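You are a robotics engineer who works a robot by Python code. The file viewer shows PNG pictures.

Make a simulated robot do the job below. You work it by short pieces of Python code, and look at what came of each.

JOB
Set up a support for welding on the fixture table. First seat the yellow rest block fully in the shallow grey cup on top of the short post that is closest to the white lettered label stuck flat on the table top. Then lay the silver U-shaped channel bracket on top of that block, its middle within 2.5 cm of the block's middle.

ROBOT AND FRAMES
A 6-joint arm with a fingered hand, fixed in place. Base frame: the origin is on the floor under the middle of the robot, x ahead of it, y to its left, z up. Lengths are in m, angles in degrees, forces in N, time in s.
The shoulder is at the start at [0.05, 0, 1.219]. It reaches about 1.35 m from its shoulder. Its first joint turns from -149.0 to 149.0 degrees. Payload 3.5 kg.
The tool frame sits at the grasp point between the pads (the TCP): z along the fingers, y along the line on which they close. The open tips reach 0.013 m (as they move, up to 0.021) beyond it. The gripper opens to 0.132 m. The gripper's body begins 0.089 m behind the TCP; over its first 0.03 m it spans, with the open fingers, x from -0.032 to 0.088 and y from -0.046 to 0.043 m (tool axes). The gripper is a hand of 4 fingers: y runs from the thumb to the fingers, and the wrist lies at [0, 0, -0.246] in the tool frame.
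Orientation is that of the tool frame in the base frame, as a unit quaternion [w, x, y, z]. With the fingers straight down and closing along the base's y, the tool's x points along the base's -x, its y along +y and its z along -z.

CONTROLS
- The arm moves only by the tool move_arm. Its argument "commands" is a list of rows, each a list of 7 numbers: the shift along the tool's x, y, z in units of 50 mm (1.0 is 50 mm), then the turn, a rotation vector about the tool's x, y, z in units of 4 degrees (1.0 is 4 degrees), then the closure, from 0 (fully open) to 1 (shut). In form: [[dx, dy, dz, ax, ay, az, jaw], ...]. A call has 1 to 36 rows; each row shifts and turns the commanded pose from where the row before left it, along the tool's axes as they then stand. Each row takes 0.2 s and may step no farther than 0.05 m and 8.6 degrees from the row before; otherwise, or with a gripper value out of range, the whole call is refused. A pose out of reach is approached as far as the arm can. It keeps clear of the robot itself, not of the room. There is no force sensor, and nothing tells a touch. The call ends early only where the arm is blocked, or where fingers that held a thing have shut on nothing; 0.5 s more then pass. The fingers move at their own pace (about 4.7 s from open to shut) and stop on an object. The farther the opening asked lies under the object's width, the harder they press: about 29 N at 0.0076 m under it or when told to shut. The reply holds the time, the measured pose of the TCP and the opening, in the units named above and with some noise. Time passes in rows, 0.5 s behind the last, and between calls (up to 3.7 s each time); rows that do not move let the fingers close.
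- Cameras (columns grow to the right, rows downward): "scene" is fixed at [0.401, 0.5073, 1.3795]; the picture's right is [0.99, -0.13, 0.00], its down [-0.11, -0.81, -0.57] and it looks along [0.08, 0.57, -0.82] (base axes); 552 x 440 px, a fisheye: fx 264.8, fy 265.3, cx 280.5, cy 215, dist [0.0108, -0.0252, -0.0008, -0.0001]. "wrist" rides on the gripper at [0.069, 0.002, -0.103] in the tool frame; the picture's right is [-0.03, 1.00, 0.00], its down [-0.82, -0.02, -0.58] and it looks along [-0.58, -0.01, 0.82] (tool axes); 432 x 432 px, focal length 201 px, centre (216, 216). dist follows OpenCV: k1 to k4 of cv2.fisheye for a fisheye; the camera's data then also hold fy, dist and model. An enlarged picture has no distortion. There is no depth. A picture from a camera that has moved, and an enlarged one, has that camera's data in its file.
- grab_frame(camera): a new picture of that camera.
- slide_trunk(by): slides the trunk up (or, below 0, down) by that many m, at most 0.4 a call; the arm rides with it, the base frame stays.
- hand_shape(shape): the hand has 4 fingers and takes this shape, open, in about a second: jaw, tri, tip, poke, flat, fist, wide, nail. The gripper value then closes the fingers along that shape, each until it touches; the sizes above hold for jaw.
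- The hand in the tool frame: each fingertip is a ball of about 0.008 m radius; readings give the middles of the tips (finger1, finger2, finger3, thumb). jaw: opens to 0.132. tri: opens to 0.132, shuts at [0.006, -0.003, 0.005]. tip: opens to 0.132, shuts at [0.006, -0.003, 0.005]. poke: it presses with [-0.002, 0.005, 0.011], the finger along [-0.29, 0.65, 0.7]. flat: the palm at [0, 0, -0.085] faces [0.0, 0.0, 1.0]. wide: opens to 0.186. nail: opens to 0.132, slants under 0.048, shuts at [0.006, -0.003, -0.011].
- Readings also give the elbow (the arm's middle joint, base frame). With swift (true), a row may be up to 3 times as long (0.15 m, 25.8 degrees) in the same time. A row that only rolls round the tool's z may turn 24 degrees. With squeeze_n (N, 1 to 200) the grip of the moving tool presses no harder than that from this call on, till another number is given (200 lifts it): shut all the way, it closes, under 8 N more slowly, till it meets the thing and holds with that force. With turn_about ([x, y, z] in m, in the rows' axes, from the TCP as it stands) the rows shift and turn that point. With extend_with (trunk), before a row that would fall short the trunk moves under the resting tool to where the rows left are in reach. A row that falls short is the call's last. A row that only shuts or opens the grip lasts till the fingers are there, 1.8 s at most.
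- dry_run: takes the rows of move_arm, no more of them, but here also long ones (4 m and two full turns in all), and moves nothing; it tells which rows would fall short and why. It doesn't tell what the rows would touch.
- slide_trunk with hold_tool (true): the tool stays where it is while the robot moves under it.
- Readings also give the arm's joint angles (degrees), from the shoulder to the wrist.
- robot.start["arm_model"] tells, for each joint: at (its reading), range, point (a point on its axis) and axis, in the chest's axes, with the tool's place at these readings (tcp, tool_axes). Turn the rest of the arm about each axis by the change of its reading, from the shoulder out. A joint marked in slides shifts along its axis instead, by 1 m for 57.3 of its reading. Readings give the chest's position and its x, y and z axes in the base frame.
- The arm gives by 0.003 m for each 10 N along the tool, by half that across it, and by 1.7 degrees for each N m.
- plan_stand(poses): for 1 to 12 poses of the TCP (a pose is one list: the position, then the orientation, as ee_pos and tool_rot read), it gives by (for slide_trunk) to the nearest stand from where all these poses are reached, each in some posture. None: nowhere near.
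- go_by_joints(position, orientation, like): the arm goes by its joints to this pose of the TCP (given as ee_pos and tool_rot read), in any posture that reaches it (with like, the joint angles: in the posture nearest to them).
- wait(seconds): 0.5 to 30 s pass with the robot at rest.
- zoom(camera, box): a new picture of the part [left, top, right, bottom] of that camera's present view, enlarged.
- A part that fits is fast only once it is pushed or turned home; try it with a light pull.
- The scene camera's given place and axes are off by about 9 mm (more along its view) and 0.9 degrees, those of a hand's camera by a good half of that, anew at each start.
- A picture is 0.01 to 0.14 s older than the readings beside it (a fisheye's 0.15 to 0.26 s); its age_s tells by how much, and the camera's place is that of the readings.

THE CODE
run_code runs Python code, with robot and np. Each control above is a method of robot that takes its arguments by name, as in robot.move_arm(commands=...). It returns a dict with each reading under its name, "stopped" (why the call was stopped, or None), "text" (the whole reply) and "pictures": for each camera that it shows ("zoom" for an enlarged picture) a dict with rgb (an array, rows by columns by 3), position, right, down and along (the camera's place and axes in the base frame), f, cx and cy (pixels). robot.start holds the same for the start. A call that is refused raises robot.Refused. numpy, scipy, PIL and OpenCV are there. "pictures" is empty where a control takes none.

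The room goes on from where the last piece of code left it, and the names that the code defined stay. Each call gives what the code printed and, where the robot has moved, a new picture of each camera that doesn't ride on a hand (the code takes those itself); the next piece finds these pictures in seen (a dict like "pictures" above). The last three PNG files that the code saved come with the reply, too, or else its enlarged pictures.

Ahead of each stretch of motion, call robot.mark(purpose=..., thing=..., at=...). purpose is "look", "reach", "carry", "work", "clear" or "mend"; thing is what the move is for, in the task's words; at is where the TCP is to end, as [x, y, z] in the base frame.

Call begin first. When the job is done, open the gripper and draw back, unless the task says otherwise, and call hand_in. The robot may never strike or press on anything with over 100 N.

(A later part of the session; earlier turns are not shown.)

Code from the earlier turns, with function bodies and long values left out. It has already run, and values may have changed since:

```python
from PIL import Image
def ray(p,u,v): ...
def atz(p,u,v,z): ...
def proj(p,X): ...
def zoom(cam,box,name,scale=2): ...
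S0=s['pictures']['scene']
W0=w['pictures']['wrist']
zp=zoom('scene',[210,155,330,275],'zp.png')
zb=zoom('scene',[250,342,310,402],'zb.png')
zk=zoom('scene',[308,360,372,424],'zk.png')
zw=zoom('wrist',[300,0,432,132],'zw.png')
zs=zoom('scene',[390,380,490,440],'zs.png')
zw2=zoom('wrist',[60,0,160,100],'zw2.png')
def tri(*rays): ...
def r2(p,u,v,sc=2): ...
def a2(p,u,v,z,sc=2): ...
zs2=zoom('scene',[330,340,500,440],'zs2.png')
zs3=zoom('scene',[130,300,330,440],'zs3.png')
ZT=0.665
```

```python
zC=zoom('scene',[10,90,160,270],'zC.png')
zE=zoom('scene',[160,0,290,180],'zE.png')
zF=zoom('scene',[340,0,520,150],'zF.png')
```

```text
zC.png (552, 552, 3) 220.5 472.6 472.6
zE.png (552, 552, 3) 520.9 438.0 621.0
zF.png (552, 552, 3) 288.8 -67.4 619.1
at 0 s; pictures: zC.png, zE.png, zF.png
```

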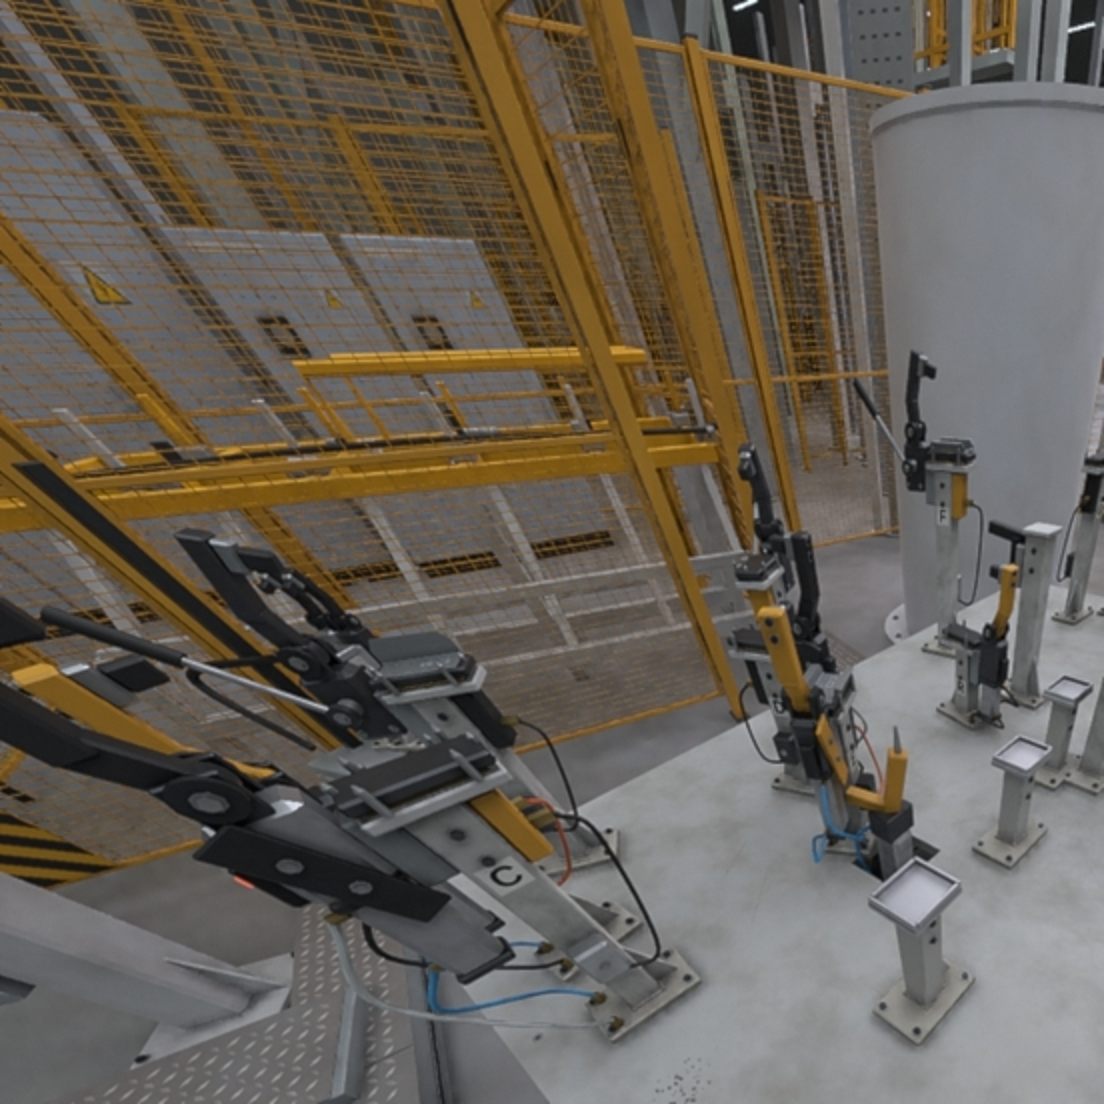

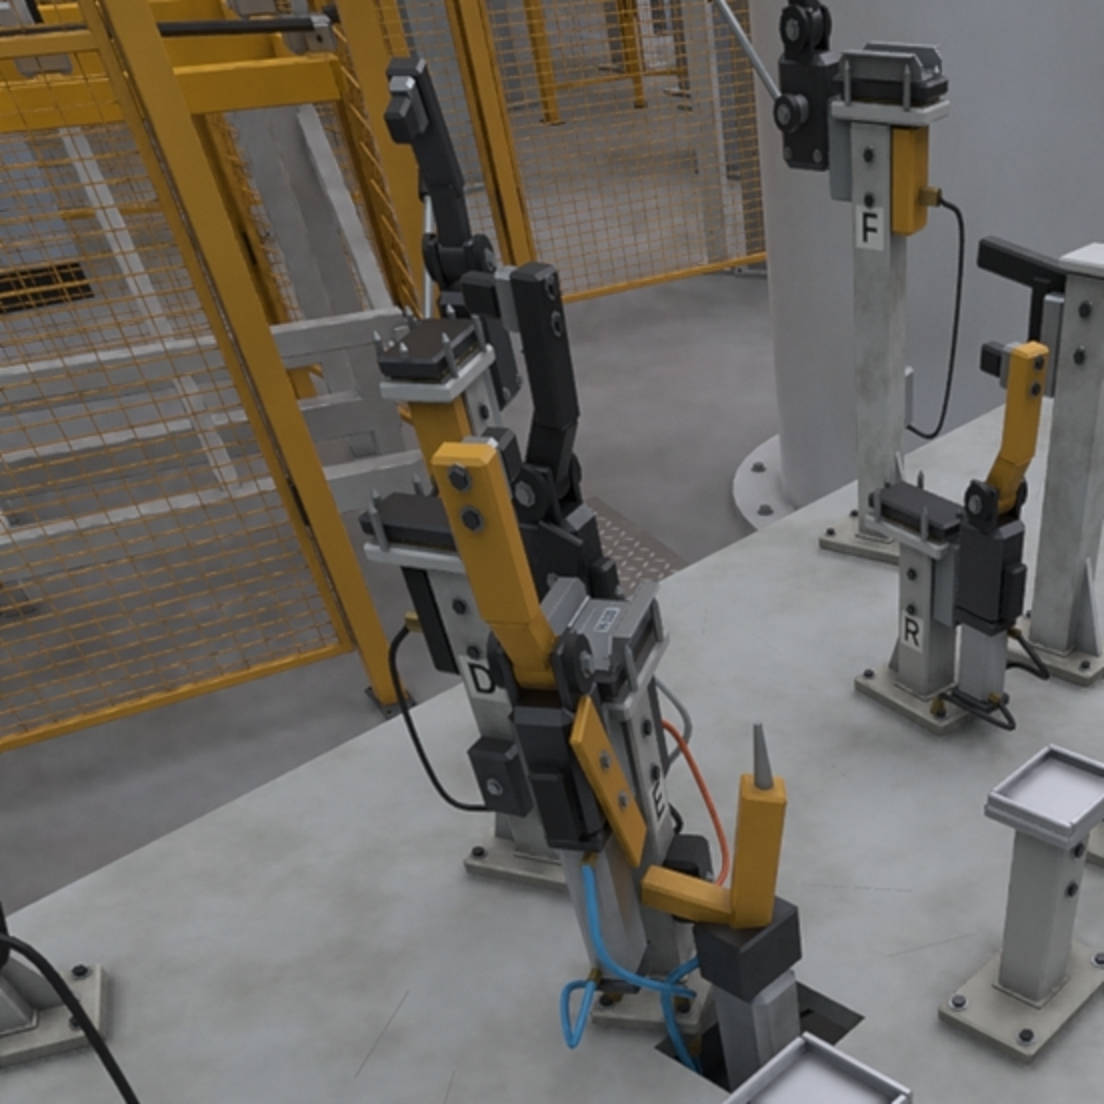

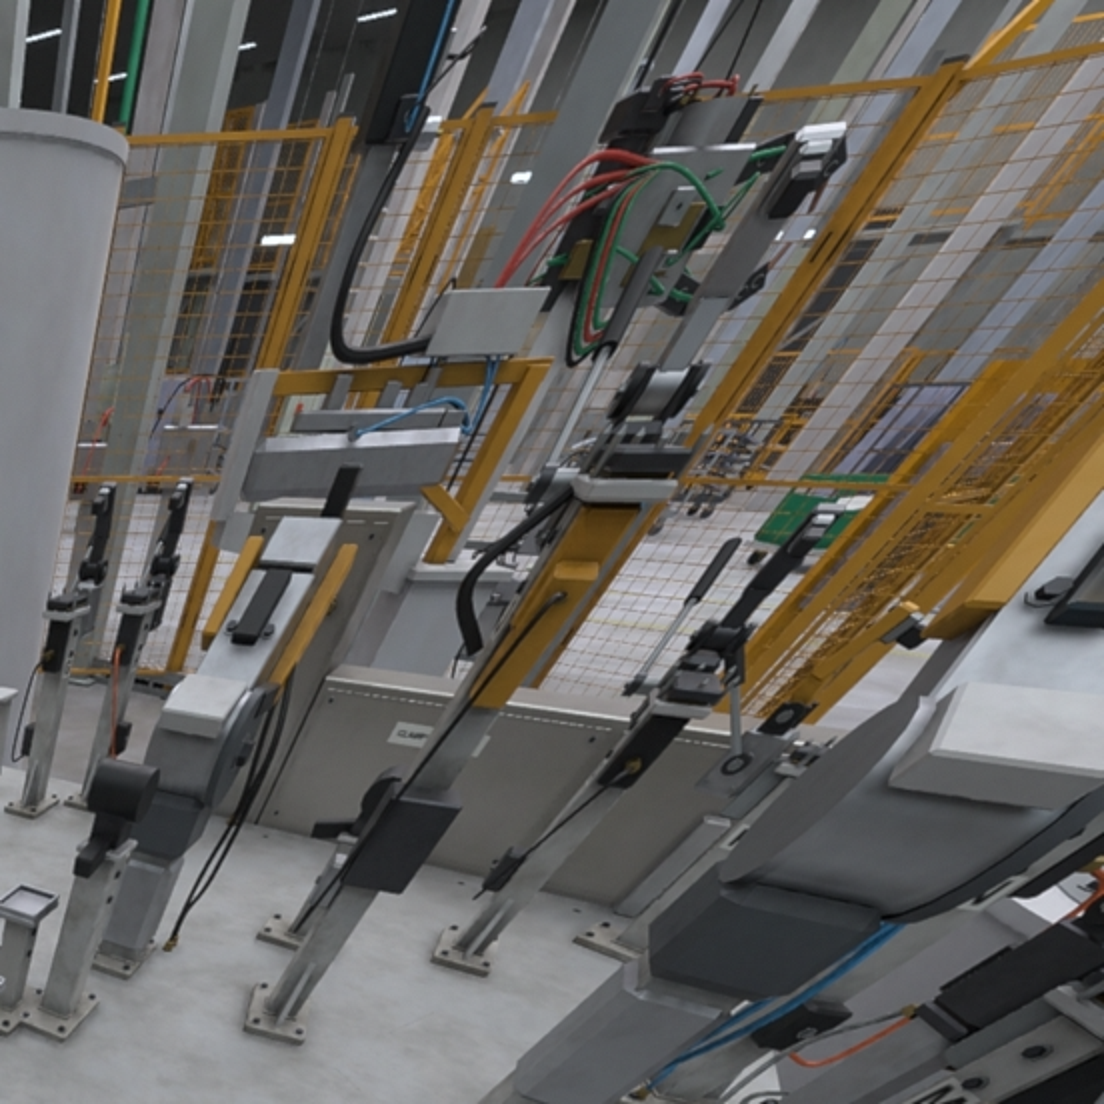

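```python
zC2=zoom('scene',[45,130,150,270],'zC2.png')
zR=zoom('scene',[268,20,328,100],'zR.png')
zE2=zoom('scene',[180,40,260,175],'zE2.png')
```

```text
zC2.png (552, 552, 3) 692.5 923.8 338.6
zR.png (552, 552, 3) 1205.3 175.5 1109.2
zE2.png (552, 552, 3) 816.1 502.4 676.2
at 0 s; pictures: zC2.png, zR.png, zE2.png
```

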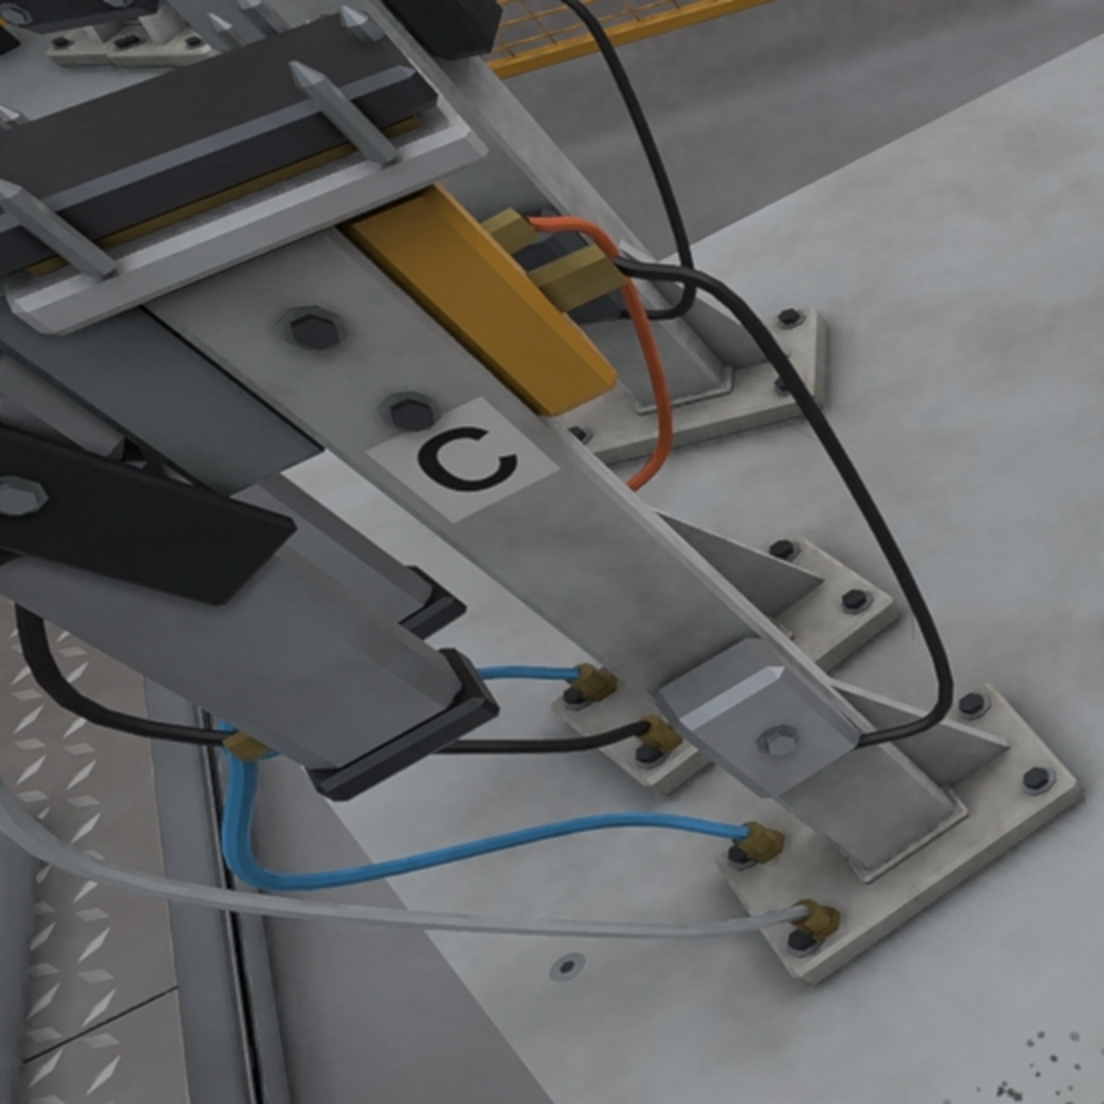

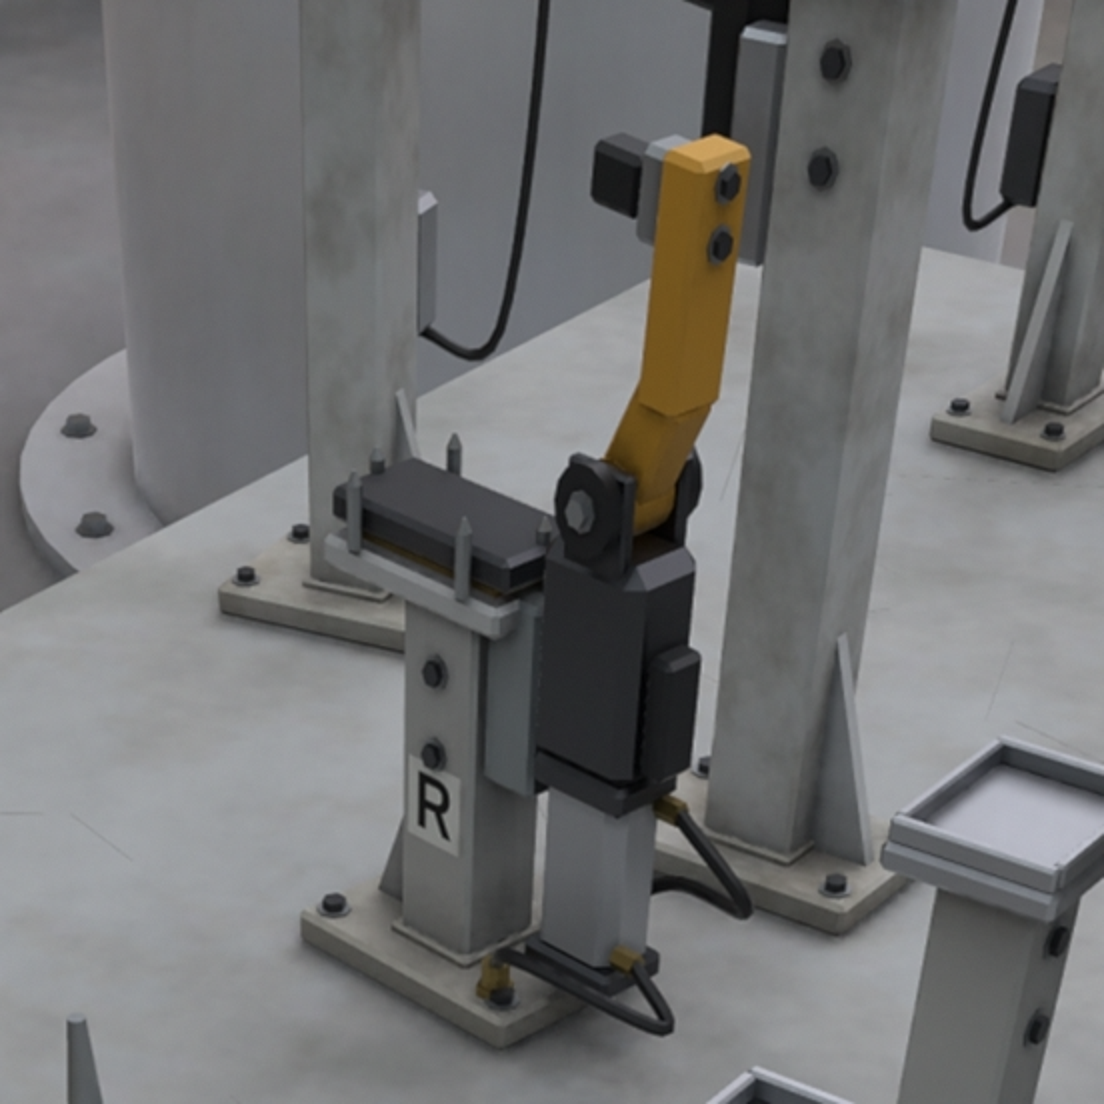

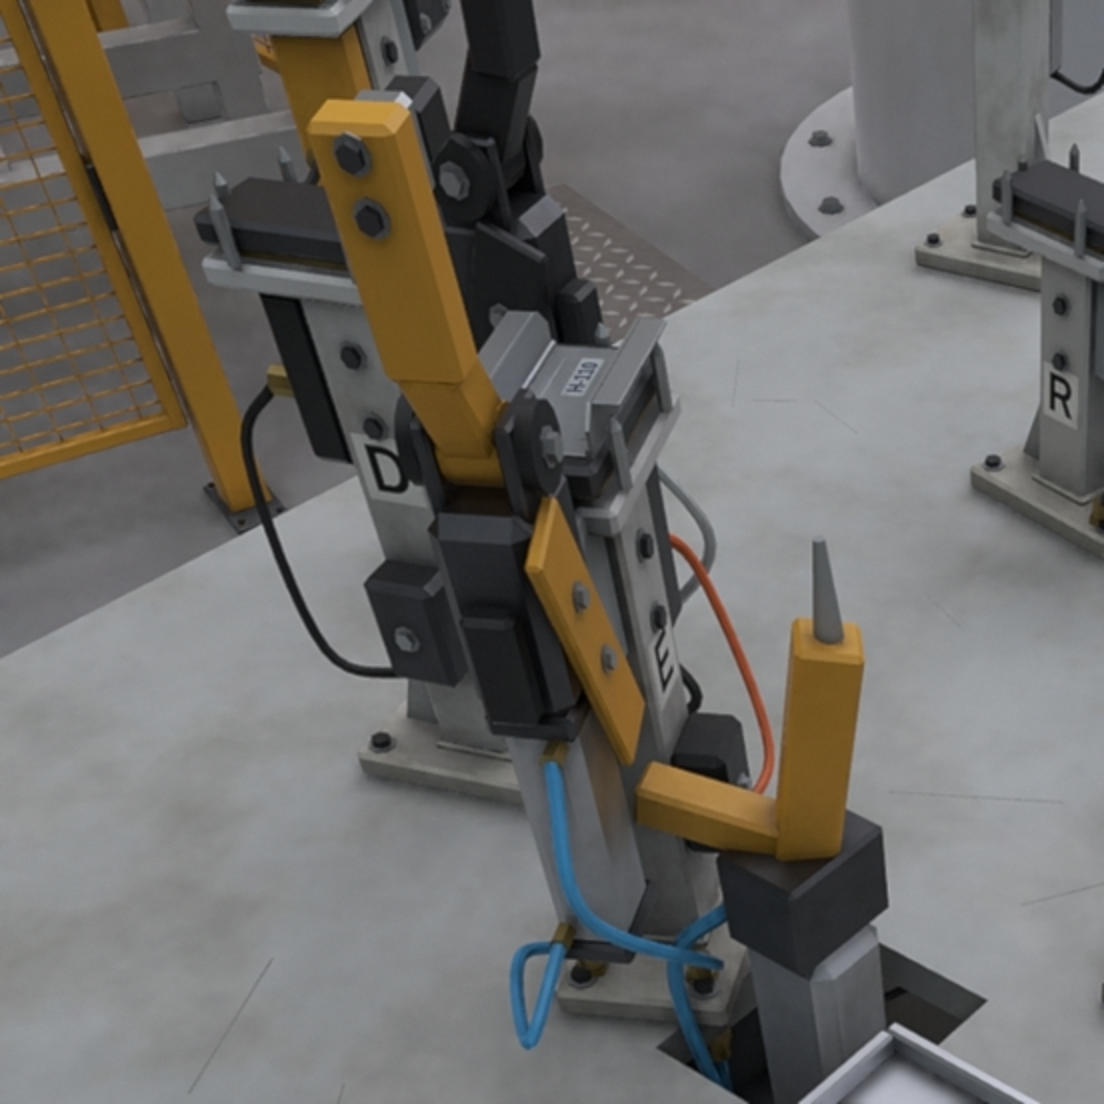

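```python
np.set_printoptions(precision=4,suppress=True)
def onplane(r,P,n):
    o,d=r; return o+d*((P-o)@n)/(d@n)
# post C
a=a2(zC2,812,965,ZT+.015); b=a2(zC2,1080,785,ZT+.015); u=(b-a)/np.linalg.norm(b-a); n=np.cross([0,0,1],u)
c0=(a+b)/2+n*0.055; print('C',c0,u,np.linalg.norm(b-a))
for nm,p,uv,off in [('label bottom',zC2,(505,495),-.025),('top plate',zC2,(270,240),-.035),('cap in',zC2,(498,710),-.025),('cap out',zC2,(335,800),-.025),('pivot',zC,(205,803),-.03),('cheek',zC,(195,857),-.035),('led',zC,(243,882),0),('arm',zC,(0,720),-.015),('armknee',zC,(110,780),-.015),('hose',zC2,(240,880),0.01),('hose2',zC,(355,990),-0.01)]:
    X=onplane(r2(p,*uv),c0+n*off,n); print(nm,round((X-c0)@u,3),X[2].round(3))
a=a2(zR,500,1025,ZT+.015); b=a2(zR,303,915,ZT+.015); u=(b-a)/np.linalg.norm(b-a); n=-np.cross([0,0,1],u)
c0=(a+b)/2+n*0.055; print('R',c0,u,np.linalg.norm(b-a))
for nm,p,uv,off in [('label bottom',zR,(433,843),-.025),('pivot',zR,(578,512),-.03),('back',zR,(672,665),-.015),('armtop',zR,(702,165),-.015),('hose',zR,(748,910),0.01)]:
    X=onplane(r2(p,*uv),c0+n*off,n); print(nm,round((X-c0)@u,3),X[2].round(3))
# near post
c0=np.array([.727,.1845,.68]);u=np.array([np.cos(.248),np.sin(.248),0]);n=np.cross([0,0,1],u)
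for nm,p,uv,off in [('label bottom',zs,(808,1052),.025),('cap',zs,(392,997),.025),('sens',zs,(975,1060),.015)]:
    X=onplane(r2(p,*uv),c0+n*off,n); print('near',nm,round((X-c0)@u,3),X[2].round(3))
print('label',a2(zs3,540,285,ZT))
print('post A base',a2(zp,540,795,ZT+.015),'post right',a2(zs2,440,190,ZT+.015),'post far',a2(S0,636,303,ZT+.015))
B=np.array([a2(zb,*uv,ZT+.03) for uv in [(590,210),(815,468),(525,836),(298,547)]]);print(B,B.mean(0))
for i in range(4):
    d=B[(i+1)%4]-B[i];print(np.linalg.norm(d),np.degrees(np.arctan2(d[1],d[0])))
K=np.array([a2(zk,*uv,ZT) for uv in [(327,218),(755,518),(680,765),(237,443)]]);print(K,K.mean(0))
for i in range(4):
    d=K[(i+1)%4]-K[i];print(np.linalg.norm(d),np.degrees(np.arctan2(d[1],d[0])))
for zc_ in [.86,.88,.9,.92]:
    C=np.array([a2(zp,*uv,zc_) for uv in [(490,97),(713,222),(497,432),(268,292)]]);print(zc_,C.mean(0),[(np.linalg.norm(C[(i+1)%4]-C[i]).round(4),np.degrees(np.arctan2(*(C[(i+1)%4]-C[i])[1::-1])).round(1)) for i in range(4)])
```

```text
C [-0.085   0.9723  0.68  ] [ 0.7841  0.6207 -0.    ] 0.15623573401093127
label bottom -0.008 0.973
top plate 0.006 1.092
cap in -0.071 0.889
cap out -0.132 0.888
pivot -0.108 1.155
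cheek -0.144 1.124
led -0.157 1.078
arm -0.134 1.227
armknee -0.132 1.181
hose -0.189 0.849
hose2 -0.197 0.939
R [0.6504 1.8664 0.68  ] [-0.5738  0.819  -0.    ] 0.16011662727328432
label bottom 0.006 0.736
pivot -0.089 0.918
back -0.143 0.865
armtop -0.132 1.05
hose -0.188 0.759
near label bottom 0.021 0.938
near cap -0.071 0.858
near sens 0.061 0.95
label [0.1883 0.5959 0.665 ]
post A base [0.4151 0.8991 0.68  ] post right [1.0131 0.5095 0.68  ] post far [0.6553 1.2829 0.68  ]
[[0.4141 0.5641 0.695 ]
 [0.4478 0.52   0.695 ]
 [0.3909 0.4761 0.695 ]
 [0.3569 0.5206 0.695 ]] [0.4024 0.5202 0.695 ]
0.055526083090179194 -52.6051438943847
0.07188278255013934 -142.32222409806022
0.05606015663634682 127.34879137608183
0.0718370581790343 37.252002912773605
[[0.5163 0.4918 0.665 ]
 [0.601  0.4228 0.665 ]
 [0.5697 0.3841 0.665 ]
 [0.4845 0.4522 0.665 ]] [0.5429 0.4377 0.665 ]
0.10931968084895849 -39.16236818287943
0.04977951302221872 -129.05343756154429
0.10901968065531399 141.37377112435607
0.05080111869075612 51.28811318460323
0.86 [0.4169 0.9816 0.86  ] [(np.float64(0.0872), np.float64(-45.2)), (np.float64(0.1011), np.float64(-135.3)), (np.float64(0.0867), np.float64(135.4)), (np.float64(0.102), np.float64(45.0))]
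0.88 [0.4163 0.9634 0.88  ] [(np.float64(0.0838), np.float64(-45.2)), (np.float64(0.0972), np.float64(-135.3)), (np.float64(0.0833), np.float64(135.4)), (np.float64(0.0981), np.float64(45.0))]
0.9 [0.4157 0.9451 0.9   ] [(np.float64(0.0805), np.float64(-45.2)), (np.float64(0.0933), np.float64(-135.3)), (np.float64(0.08), np.float64(135.4)), (np.float64(0.0942), np.float64(45.0))]
0.92 [0.415  0.9269 0.92  ] [(np.float64(0.0771), np.float64(-45.2)), (np.float64(0.0894), np.float64(-135.3)), (np.float64(0.0766), np.float64(135.4)), (np.float64(0.0902), np.float64(45.0))]
at 0 s; pictures: none, as the robot has not moved
```

```python
from scipy.spatial.transform import Rotation as Rot, Slerp
def q2R(q): return Rot.from_quat([q[1],q[2],q[3],q[0]])
def R2q(R):
    q=R.as_quat(); return [q[3],q[0],q[1],q[2]]
R0=q2R([0,0,1,0])
def Rdown(yaw,lean=0,lean_dir=None):
    # yaw: direction the wrist camera faces; lean>0: fingers swing toward lean_dir
    ld=np.radians(yaw if lean_dir is None else lean_dir)
    ax=np.array([np.sin(ld),-np.cos(ld),0])
    return Rot.from_rotvec(ax*np.radians(lean))*Rot.from_euler('z',yaw,degrees=True)*R0
cur=dict(p=np.array([0.9642,-0.0438,0.9726]),R=R0,j=0.0)
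def mkrows(poses,start=None):
    st=start or cur; p,R=st['p'],st['R']; rows=[]
    for P,Q,j in poses:
        d=R.inv().apply(np.array(P)-p)/0.05; a=np.degrees((R.inv()*Q).as_rotvec())/4
        rows.append([*map(float,d),*map(float,a),float(j)]); p,R=np.array(P),Q
    return rows
def polar(r,th,zw,yaw,lean):
    Q=Rdown(yaw,lean,th); W=np.array([0.05+r*np.cos(np.radians(th)),r*np.sin(np.radians(th)),zw])
    return W+Q.apply([0,0,0.246]),Q
for nm,ps in dict(retract=[(*polar(.485,-2.7,1.2186,-2.7,0),0)],
   retract2=[(*polar(.45,-2.7,1.2186,-2.7,0),0)],
   up=[(*polar(.485,-2.7,1.29,-2.7,-15),0)],
   down=[(*polar(.485,-2.7,1.2186,-2.7,0),0),(*polar(.485,10,1.2186,10,0),0),(*polar(.485,22,1.2186,22,0),0),(*polar(.485,35,1.2186,35,0),0),(*polar(.628,55.9,1.1,37,0),0),(*polar(.628,55.9,.95,37,0),0)]).items():
    print(nm,robot.dry_run(commands=mkrows(ps))['text'])
print(robot.plan_stand(poses=[[0.4024,0.52,0.70,*R2q(Rdown(37))]])['text'])
```

```text
retract every row is in reach
fingertips at the last pose, as now bent (base frame): [[0.52, 0.052, 0.968], [0.556, 0.05, 0.968], [0.549, -0.098, 0.968], [0.513, -0.096, 0.968]]
retract2 would fall short: row 1 (row 1: joint 2, 3 at its end (1 is at the shoulder); short by 0.037 m and 0.0 degrees; no clear posture reaches the last pose from here; with extend_with the robot looks for a place from which the rows are in reach)
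fingertips at the last pose, as now bent (base frame): [[0.485, 0.054, 0.968], [0.521, 0.052, 0.968], [0.514, -0.096, 0.968], [0.478, -0.094, 0.968]]
up would fall short: row 1 (row 1: the arm can't take that pose from this posture; short by 0.489 m and 15.0 degrees; no clear posture reaches the last pose from here; with extend_with the robot looks for a place from which the rows are in reach)
fingertips at the last pose, as now bent (base frame): [[0.456, 0.055, 1.052], [0.49, 0.053, 1.043], [0.484, -0.094, 1.043], [0.449, -0.093, 1.052]]
down would fall short: row 2, 3, 4, 5, 6 (row 2: joint 2, 3 at its end (1 is at the shoulder); short by 0.096 m and 11.0 degrees; no clear posture reaches the last pose from here; with extend_with the robot looks for a place from which the rows are in reach)
fingertips at the last pose, as now bent (base frame): [[0.343, 0.568, 0.699], [0.372, 0.59, 0.699], [0.461, 0.472, 0.699], [0.432, 0.45, 0.699]]
by: None
at 0 s; pictures: scene
```

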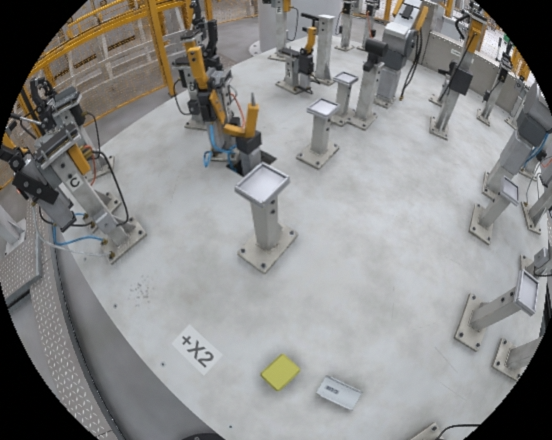

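```python
def dr(ps,**k):
    try: return robot.dry_run(commands=mkrows(ps),**k)['text'].split('\nfingertips')[0]
    except Exception as e: return 'EXC '+str(e)
for dz in [.005,.02,.04,.06,.08,-.02,-.04,-.06,-.1,-.2]:
    print(dz,dr([(cur['p']+[0,0,dz],R0,0)]))
for r in [.487,.49,.495,.5]:
    print(r,dr([(*polar(r,th,1.2186,th,0),0) for th in np.arange(-2.7,40,3)]))
for lean in [-5,-10,-15,-20]:
    print(lean,dr([(*polar(r,-2.7,1.2186,-2.7,lean*f),0) for r,f in zip(np.linspace(.88,.495,10),np.linspace(.1,1,10))]))
for z in [.68,.69,.70,.71,.72,.75,.8,.9,.973,1.0,1.05]:
    print(z,robot.plan_stand(poses=[[0.4024,0.52,z,*R2q(Rdown(37))]])['text'],robot.plan_stand(poses=[[0.415,0.9,z,*R2q(Rdown(45))]])['text'])
```

```text
0.005 would fall short: row 1 (row 1: the arm can't take that pose from this posture; short by 0.005 m and 0.0 degrees; no clear posture reaches the last pose from here; with extend_with the robot looks for a place from which the rows are in reach)
0.02 would fall short: row 1 (row 1: the arm can't take that pose from this posture; short by 0.02 m and 0.0 degrees; no clear posture reaches the last pose from here; with extend_with the robot looks for a place from which the rows are in reach)
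0.04 would fall short: row 1 (row 1: the arm can't take that pose from this posture; short by 0.041 m and 0.0 degrees; no clear posture reaches the last pose from here; with extend_with the robot looks for a place from which the rows are in reach)
0.06 would fall short: row 1 (row 1: the arm can't take that pose from this posture; short by 0.06 m and 0.0 degrees; no clear posture reaches the last pose from here; with extend_with the robot looks for a place from which the rows are in reach)
0.08 would fall short: row 1 (row 1: the arm can't take that pose from this posture; short by 0.081 m and 0.0 degrees; no clear posture reaches the last pose from here; with extend_with the robot looks for a place from which the rows are in reach)
-0.02 would fall short: row 1 (row 1: the arm can't take that pose from this posture; short by 0.02 m and 0.0 degrees; no clear posture reaches the last pose from here; with extend_with the robot looks for a place from which the rows are in reach)
-0.04 would fall short: row 1 (row 1: the arm can't take that pose from this posture; short by 0.039 m and 0.0 degrees; no clear posture reaches the last pose from here; with extend_with the robot looks for a place from which the rows are in reach)
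-0.06 would fall short: row 1 (row 1: the arm can't take that pose from this posture; short by 0.06 m and 0.0 degrees; no clear posture reaches the last pose from here; with extend_with the robot looks for a place from which the rows are in reach)
-0.1 would fall short: row 1 (row 1: the arm can't take that pose from this posture; short by 0.099 m and 0.0 degrees; the last pose is in reach with the trunk moved by -0.1 m; with extend_with the robot looks for a place from which the rows are in reach)
-0.2 would fall short: row 1 (row 1: the arm can't take that pose from this posture; short by 0.199 m and 0.0 degrees; the last pose is in reach with the trunk moved by -0.2 m; with extend_with the robot looks for a place from which the rows are in reach)
0.487 every row is in reach
0.49 every row is in reach
0.495 every row is in reach
0.5 every row is in reach
-5 every row is in reach
-10 every row is in reach
-15 every row is in reach
-20 every row is in reach
0.68 by: None by: None
0.69 by: None by: None
0.7 by: None by: None
0.71 by: None by: None
0.72 by: None by: None
0.75 by: None by: None
0.8 by: None by: None
0.9 by: None by: None
0.973 by: 0.0 by: 0.0
1.0 by: None by: None
1.05 by: None by: None
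at 0 s; pictures: scene
```

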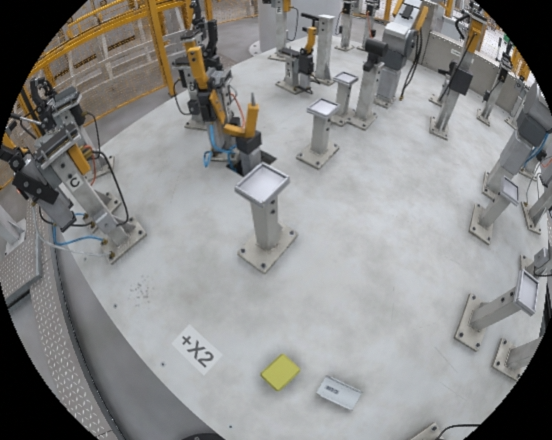

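```python
def ease(n,a=0.25):
    t=(np.arange(n)+.5)/n; v=np.minimum(1,np.minimum(t,1-t)/a); c=np.cumsum(v); return c/c[-1]
last=None
def show(r):
    global last; last=r
    print({k:r[k] for k in ['stopped','t','ee_pos','tool_rot','grip_width','joint angles','chest position'] if k in r})
def go(ps,**k):
    rows=mkrows(ps)
    print('max step',max(np.linalg.norm(x[:3]) for x in rows)*.05,max(np.linalg.norm(x[3:6]) for x in rows)*4)
    t=robot.dry_run(commands=rows)['text']
    if not t.startswith('every row'): print(t); return None
    r=robot.move_arm(commands=rows,**k); show(r)
    cur.update(p=np.array(ps[-1][0]),R=ps[-1][1],j=ps[-1][2]); print('cmd',cur['p'])
    return r
def trunk(by):
    r=robot.slide_trunk(by=float(by)); show(r); cur['p']=cur['p']+[0,0,by]; print('cmd',cur['p']); return r
def wrist(name):
    p=robot.grab_frame(camera='wrist')['pictures']['wrist']
    Image.fromarray(p['rgb']).resize((864,864),Image.LANCZOS).save(name); return p
robot.mark(purpose='reach',thing='yellow rest block',at=[0.402,0.520,0.695])
ps=[(*polar(.9152+(.489-.9152)*f,-2.74,1.2186,0+10*f,-15*f),0) for f in ease(14)]
go(ps)
W1=wrist('w1.png')
```

```text
max step 0.046403028634691076 1.7053148971164374
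{'stopped': None, 't': 3.5, 'ee_pos': [0.4762, -0.0208, 0.9804], 'tool_rot': [-0.129, -0.086, 0.988, 0.017], 'grip_width': 0.1319, 'joint angles': [2.7, 0.0, 0.1, 0.4, 0.0, -104.9, -102.7], 'chest position': [-0.0004, 0.0003, 1.2179]}
cmd [ 0.4748 -0.0203  0.981 ]
at 3 s; pictures: scene, w1.png
```

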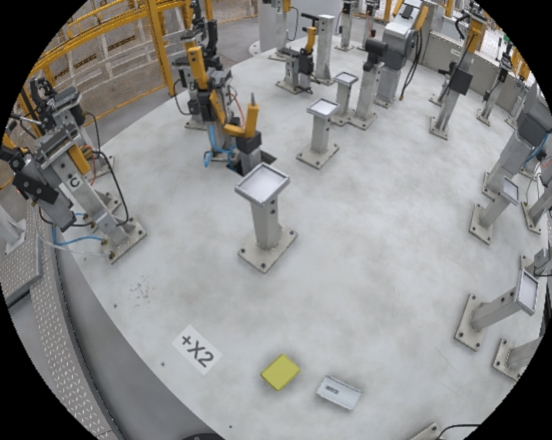

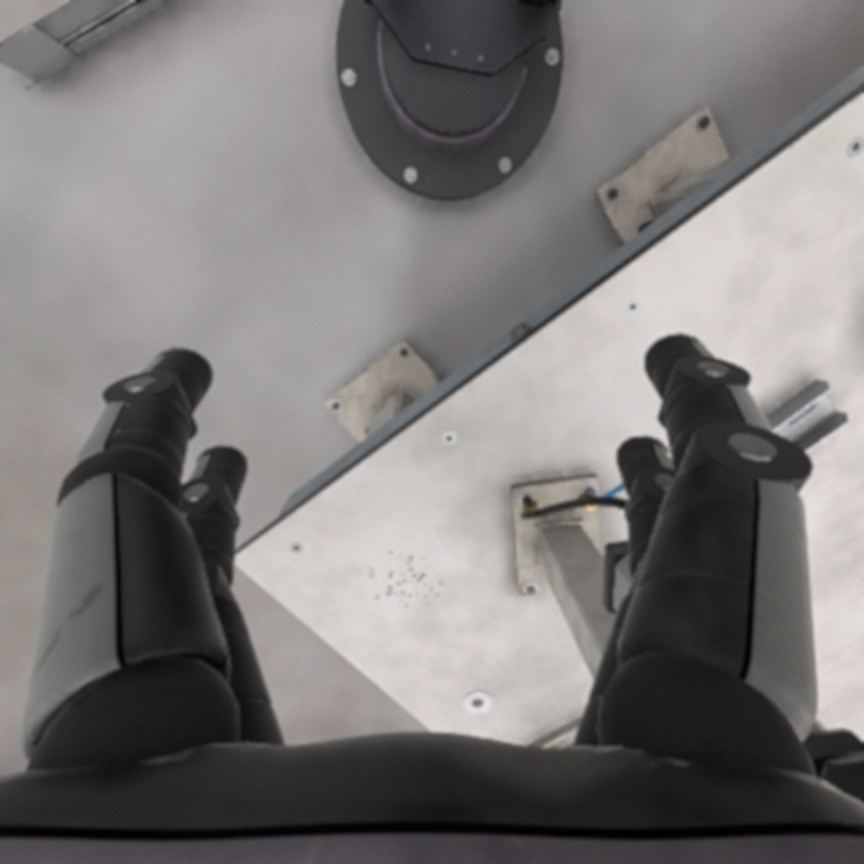

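```python
w1a=zoom('wrist',[215,205,335,325],'w1a.png')
w1b=zoom('wrist',[352,340,432,420],'w1b.png')
w1c=zoom('wrist',[362,175,432,245],'w1c.png')
```

```text
w1a.png (432, 432, 3) 723.8 3.6 39.6
w1b.png (432, 432, 3) 1085.7 -734.4 -669.6
w1c.png (432, 432, 3) 1240.8 -901.0 253.0
at 3 s; pictures: w1a.png, w1b.png, w1c.png
```

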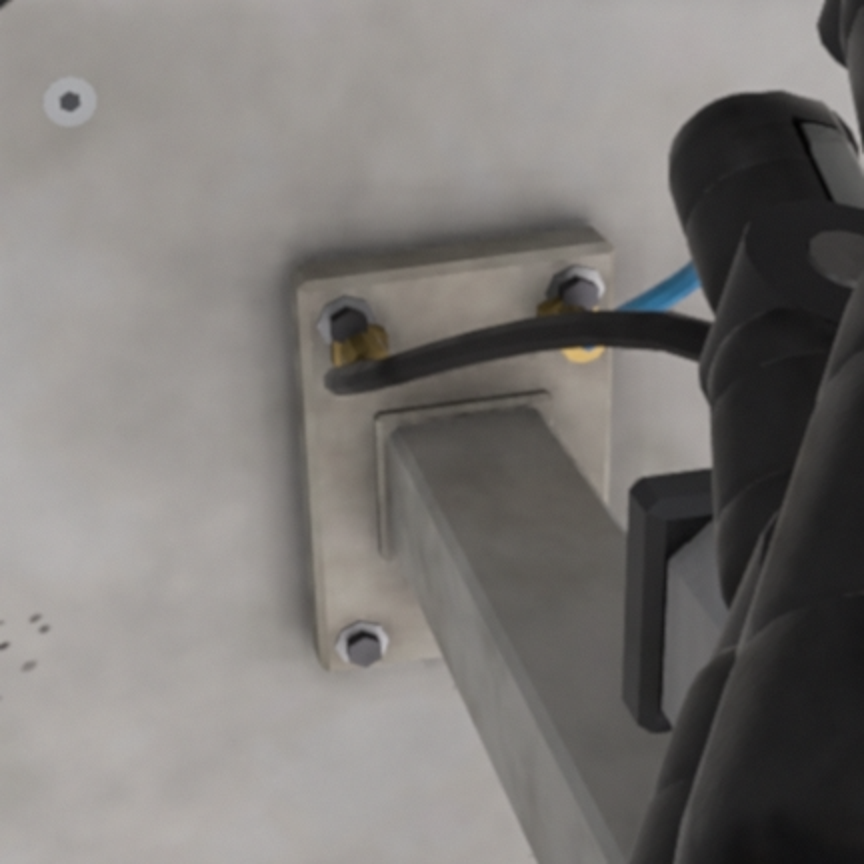

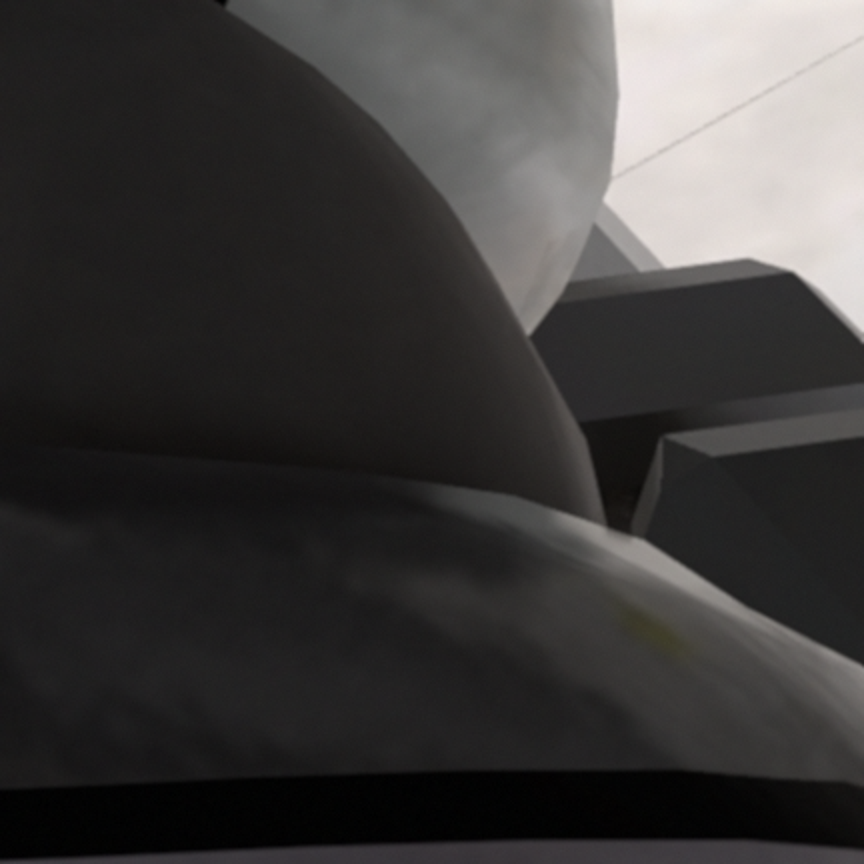

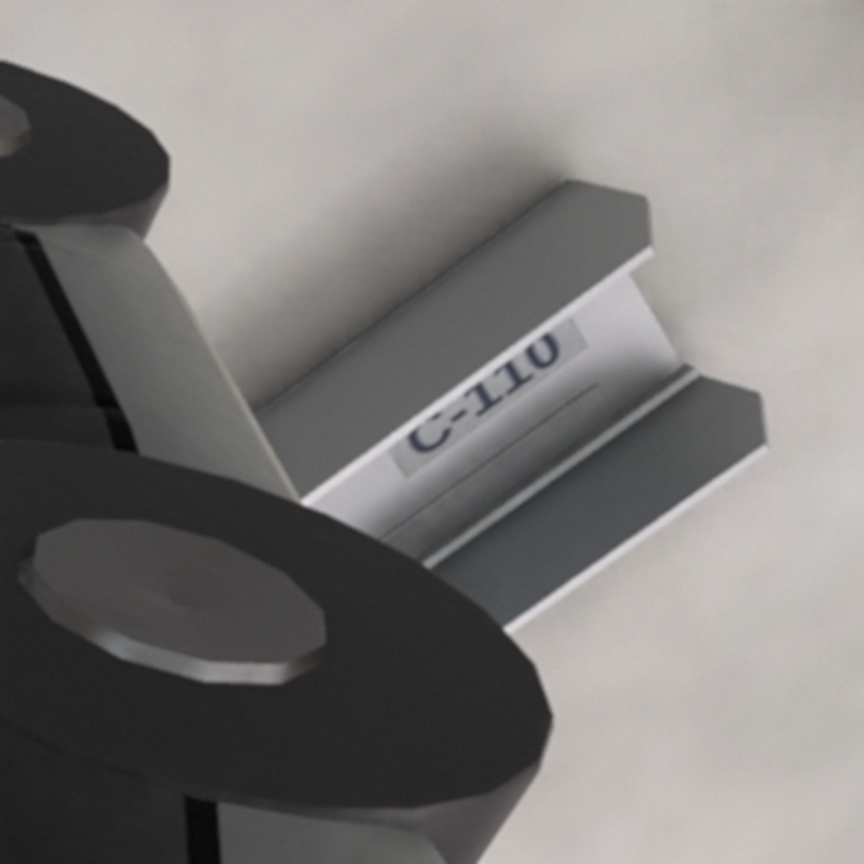

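```python
print('disc W0-W1',tri(r2(W0,613,315),r2(W1,477,703)))
print('corner W0-W1',tri(r2(zw2,276,90),r2(W1,237,553)))
print('plate p2',tri(r2(w1a,610,250),r2(zs2,243,702)))
print('plate p3',tri(r2(w1a,299,285),r2(zs2,360,948)))
print('collar',tri(r2(w1a,550,393),r2(zs2,328,712)),tri(r2(w1a,378,414),r2(zs2,392,843)))
print('bracket top',tri(r2(w1c,652,250),r2(zk,283,487)),tri(r2(w1c,767,447),r2(zk,382,240)))
print('bracket label',tri(r2(w1c,587,347),r2(zk,340,338)),tri(r2(w1c,406,478),r2(zk,494,446)))
print('screw',tri(r2(W1,632.5,306.5),r2(zs3,642,711)),tri(r2(W1,855,147),r2(zs3,374,378)))
for z in [.68]:
    P=[a2(w1a,*uv,z) for uv in [(610,250),(299,285),(325,668)]];print(P,(P[0]+P[2])/2)
c0=(P[0]+P[2])/2;u=(P[2]-P[1]);u/=np.linalg.norm(u);n=np.cross([0,0,1],u)
for nm,p,uv,off in [('cap back',w1a,(645,505),-.025),('cap front',w1a,(660,728),-.025),('body',w1b,(750,260),.025),('cassette',w1b,(712,457),-.014)]:
    X=onplane(r2(p,*uv),c0+n*off,n); print('near',nm,round((X-c0)@u,3),X.round(3),np.hypot(X[0]-.05,X[1]))
```

```text
disc W0-W1 (array([1.0445, 0.1462, 0.655 ]), [0.0001, 0.0001])
corner W0-W1 (array([ 0.8092, -0.2282,  0.6374]), [0.0047, 0.0047])
plate p2 (array([0.6299, 0.2177, 0.6773]), [0.0039, 0.0039])
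plate p3 (array([0.6565, 0.1162, 0.6766]), [0.0051, 0.0051])
collar (array([0.6852, 0.209 , 0.6839]), [0.0062, 0.0062]) (array([0.6993, 0.1519, 0.6824]), [0.005, 0.005])
bracket top (array([0.4878, 0.4445, 0.6833]), [0.0031, 0.0031]) (array([0.5214, 0.4863, 0.6834]), [0.0038, 0.0038])
bracket label (array([0.5108, 0.468 , 0.6599]), [0.0035, 0.0035]) (array([0.5414, 0.4434, 0.6607]), [0.0039, 0.0039])
screw (array([0.3257, 0.3287, 0.4899]), [0.1033, 0.1033]) (array([0.0991, 0.5642, 0.4918]), [0.0819, 0.0819])
[array([0.6245, 0.2157, 0.68  ]), array([0.6491, 0.1149, 0.68  ]), array([0.8049, 0.1583, 0.68  ])] [0.7147 0.187  0.68  ]
near cap back -0.132 [0.594 0.127 0.867] 0.5586218698759327
near cap front -0.084 [0.64  0.14  0.877] 0.6065703116646096
near body -0.118 [0.594 0.179 0.986] 0.5729464555833021
near cassette -0.152 [0.573 0.133 1.015] 0.539135055988468
at 3 s; pictures: none, as the robot has not moved
```

```python
def sm(x): x=np.clip(x,0,1); return x*x*(3-2*x)
def topolar(x,y): return np.hypot(x-.05,y),np.degrees(np.arctan2(y,x-.05))
rb,tb=topolar(.399,.521)
ps=[]
for f in ease(26,.2):
    th=-2.74+(tb+2.74)*f; g=sm((th-25)/(tb-25))
    ps.append((*polar(.488+(rb-.488)*g,th,1.2186,10+27.4*f,-15*(1-g)),0.2*min(1,2*f)))
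robot.mark(purpose='reach',thing='yellow rest block',at=[0.399,0.521,0.69])
go(ps)
W2=wrist('w2.png')
```

```text
max step 0.038218511543336255 2.4353812031832565
{'stopped': None, 't': 9.0, 'ee_pos': [0.3991, 0.5208, 0.9723], 'tool_rot': [0.0, -0.322, 0.947, 0.0], 'grip_width': 0.1037, 'joint angles': [-56.2, 0.0, 4.1, 4.3, -0.1, -90.0, -71.4], 'chest position': [-0.0004, 0.0003, 1.2183]}
cmd [0.399  0.521  0.9726]
at 9 s; pictures: scene, w2.png
```

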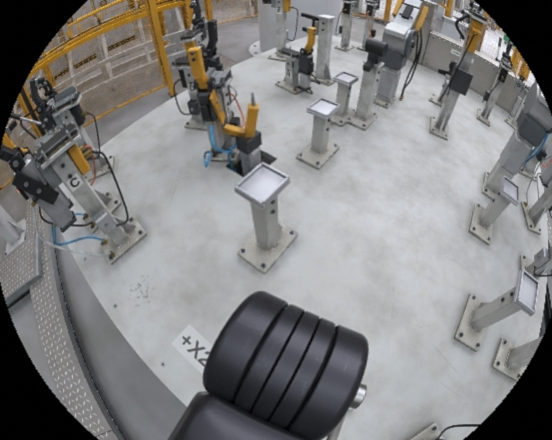

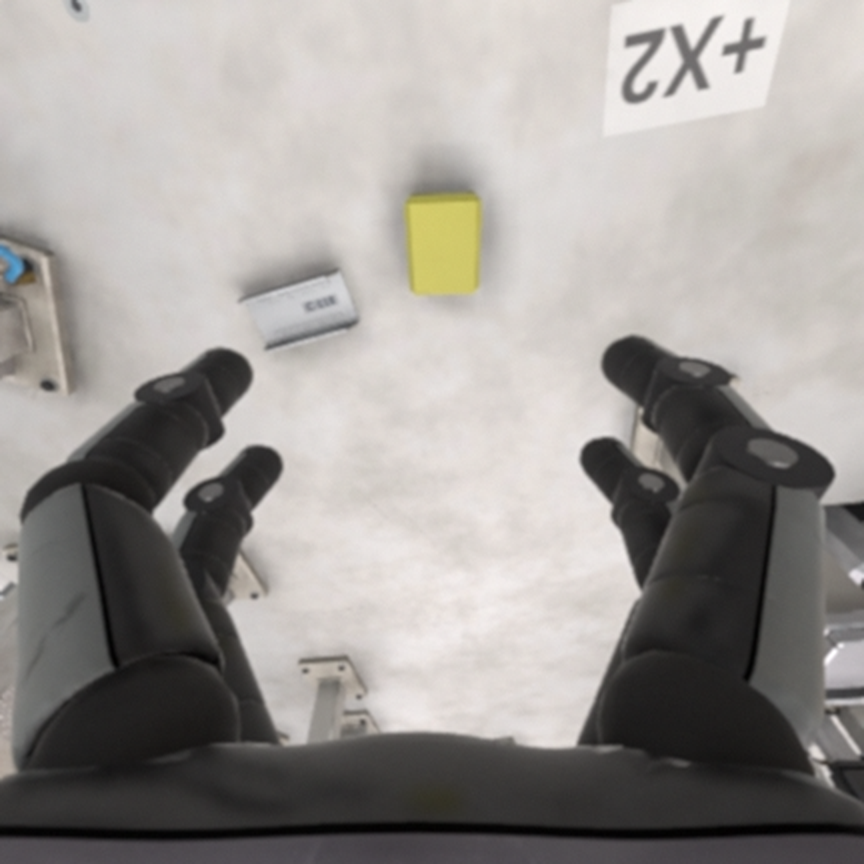

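```python
w2a=zoom('wrist',[186,86,258,158],'w2a.png')
w2b=zoom('wrist',[114,119,186,191],'w2b.png')
w2c=zoom('wrist',[295,0,405,110],'w2c.png')
```

```text
w2a.png (432, 432, 3) 1206.3 180.0 780.0
w2b.png (432, 432, 3) 1206.3 612.0 582.0
w2c.png (432, 432, 3) 789.6 -310.3 848.3
at 9 s; pictures: w2a.png, w2b.png, w2c.png
```

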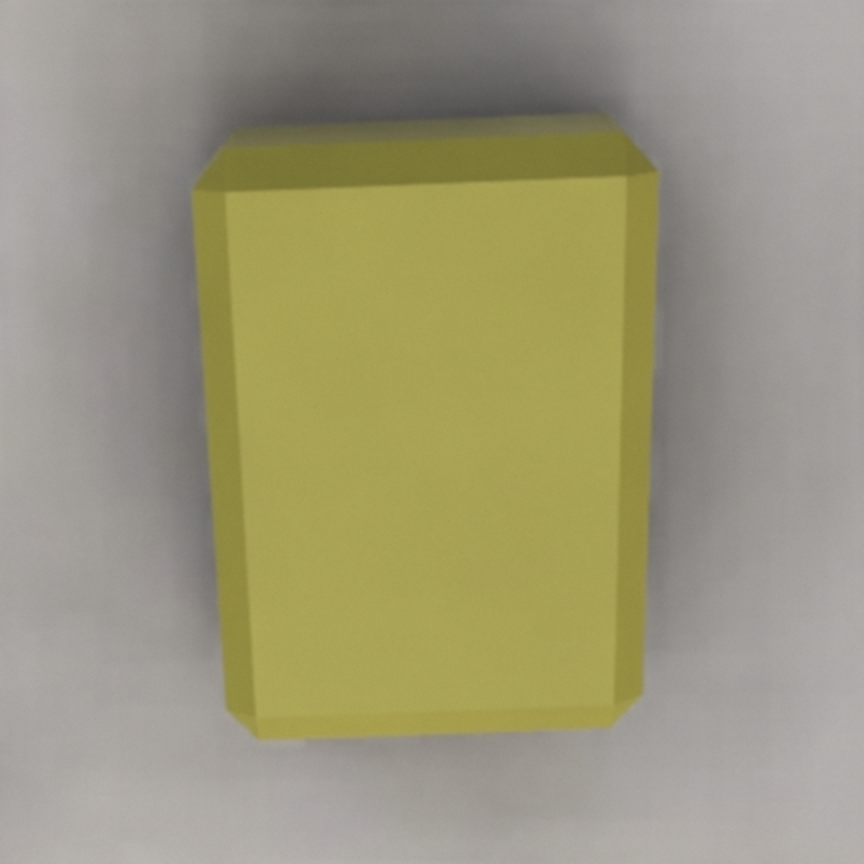

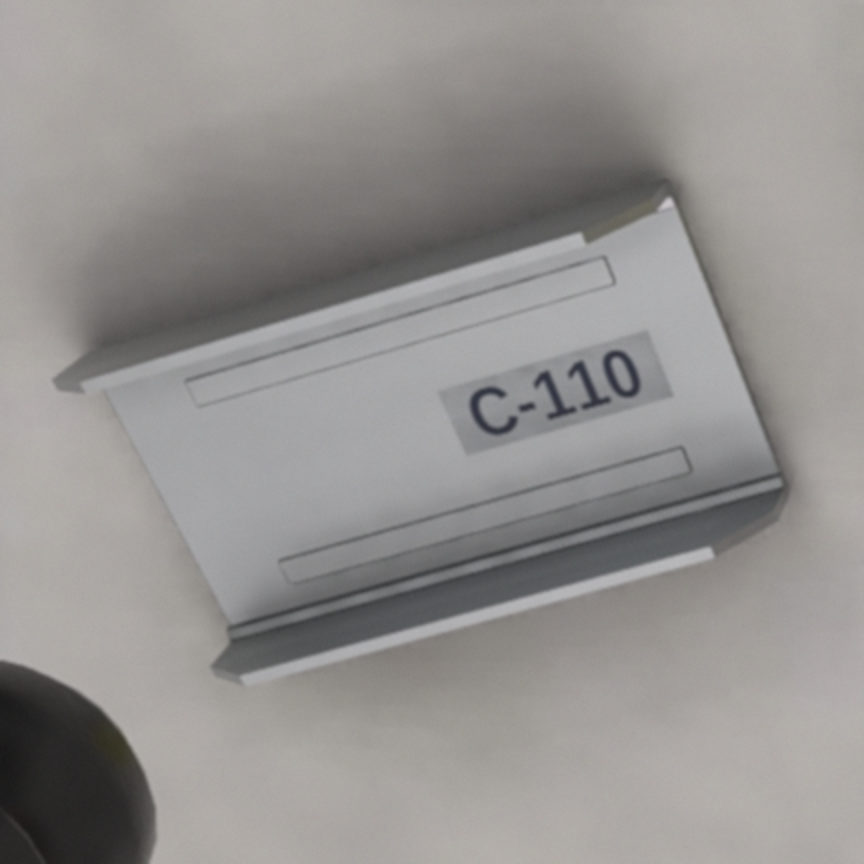

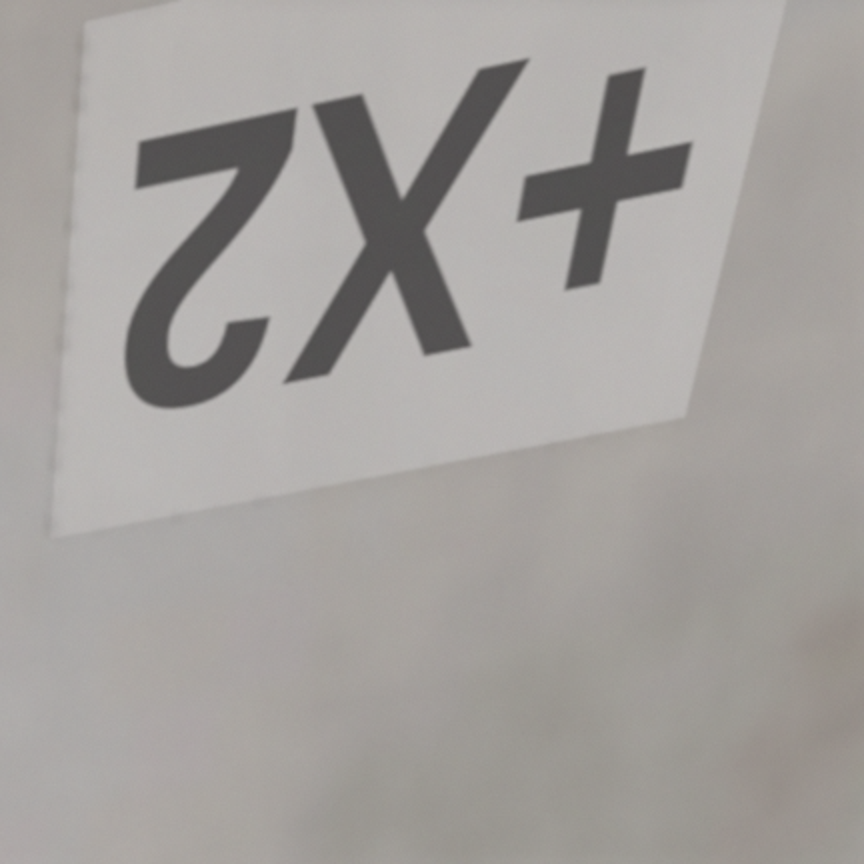

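```python
w2d=zoom('wrist',[360,290,432,362],'w2d.png')
w2e=zoom('wrist',[0,110,90,200],'w2e.png')
w2f=zoom('wrist',[60,50,372,362],'w2f.png')
print(last['fingertips'])
```

```text
w2d.png (432, 432, 3) 1206.3 -864.0 -444.0
w2e.png (432, 432, 3) 965.0 1036.8 508.8
w2f.png (432, 432, 3) 278.4 216.0 229.8
[[0.018, 0.0608, 0.0048], [-0.0176, 0.0614, 0.005], [-0.0181, -0.0609, 0.0054], [0.0178, -0.061, 0.0054]]
at 9 s; pictures: w2d.png, w2e.png, w2f.png
```

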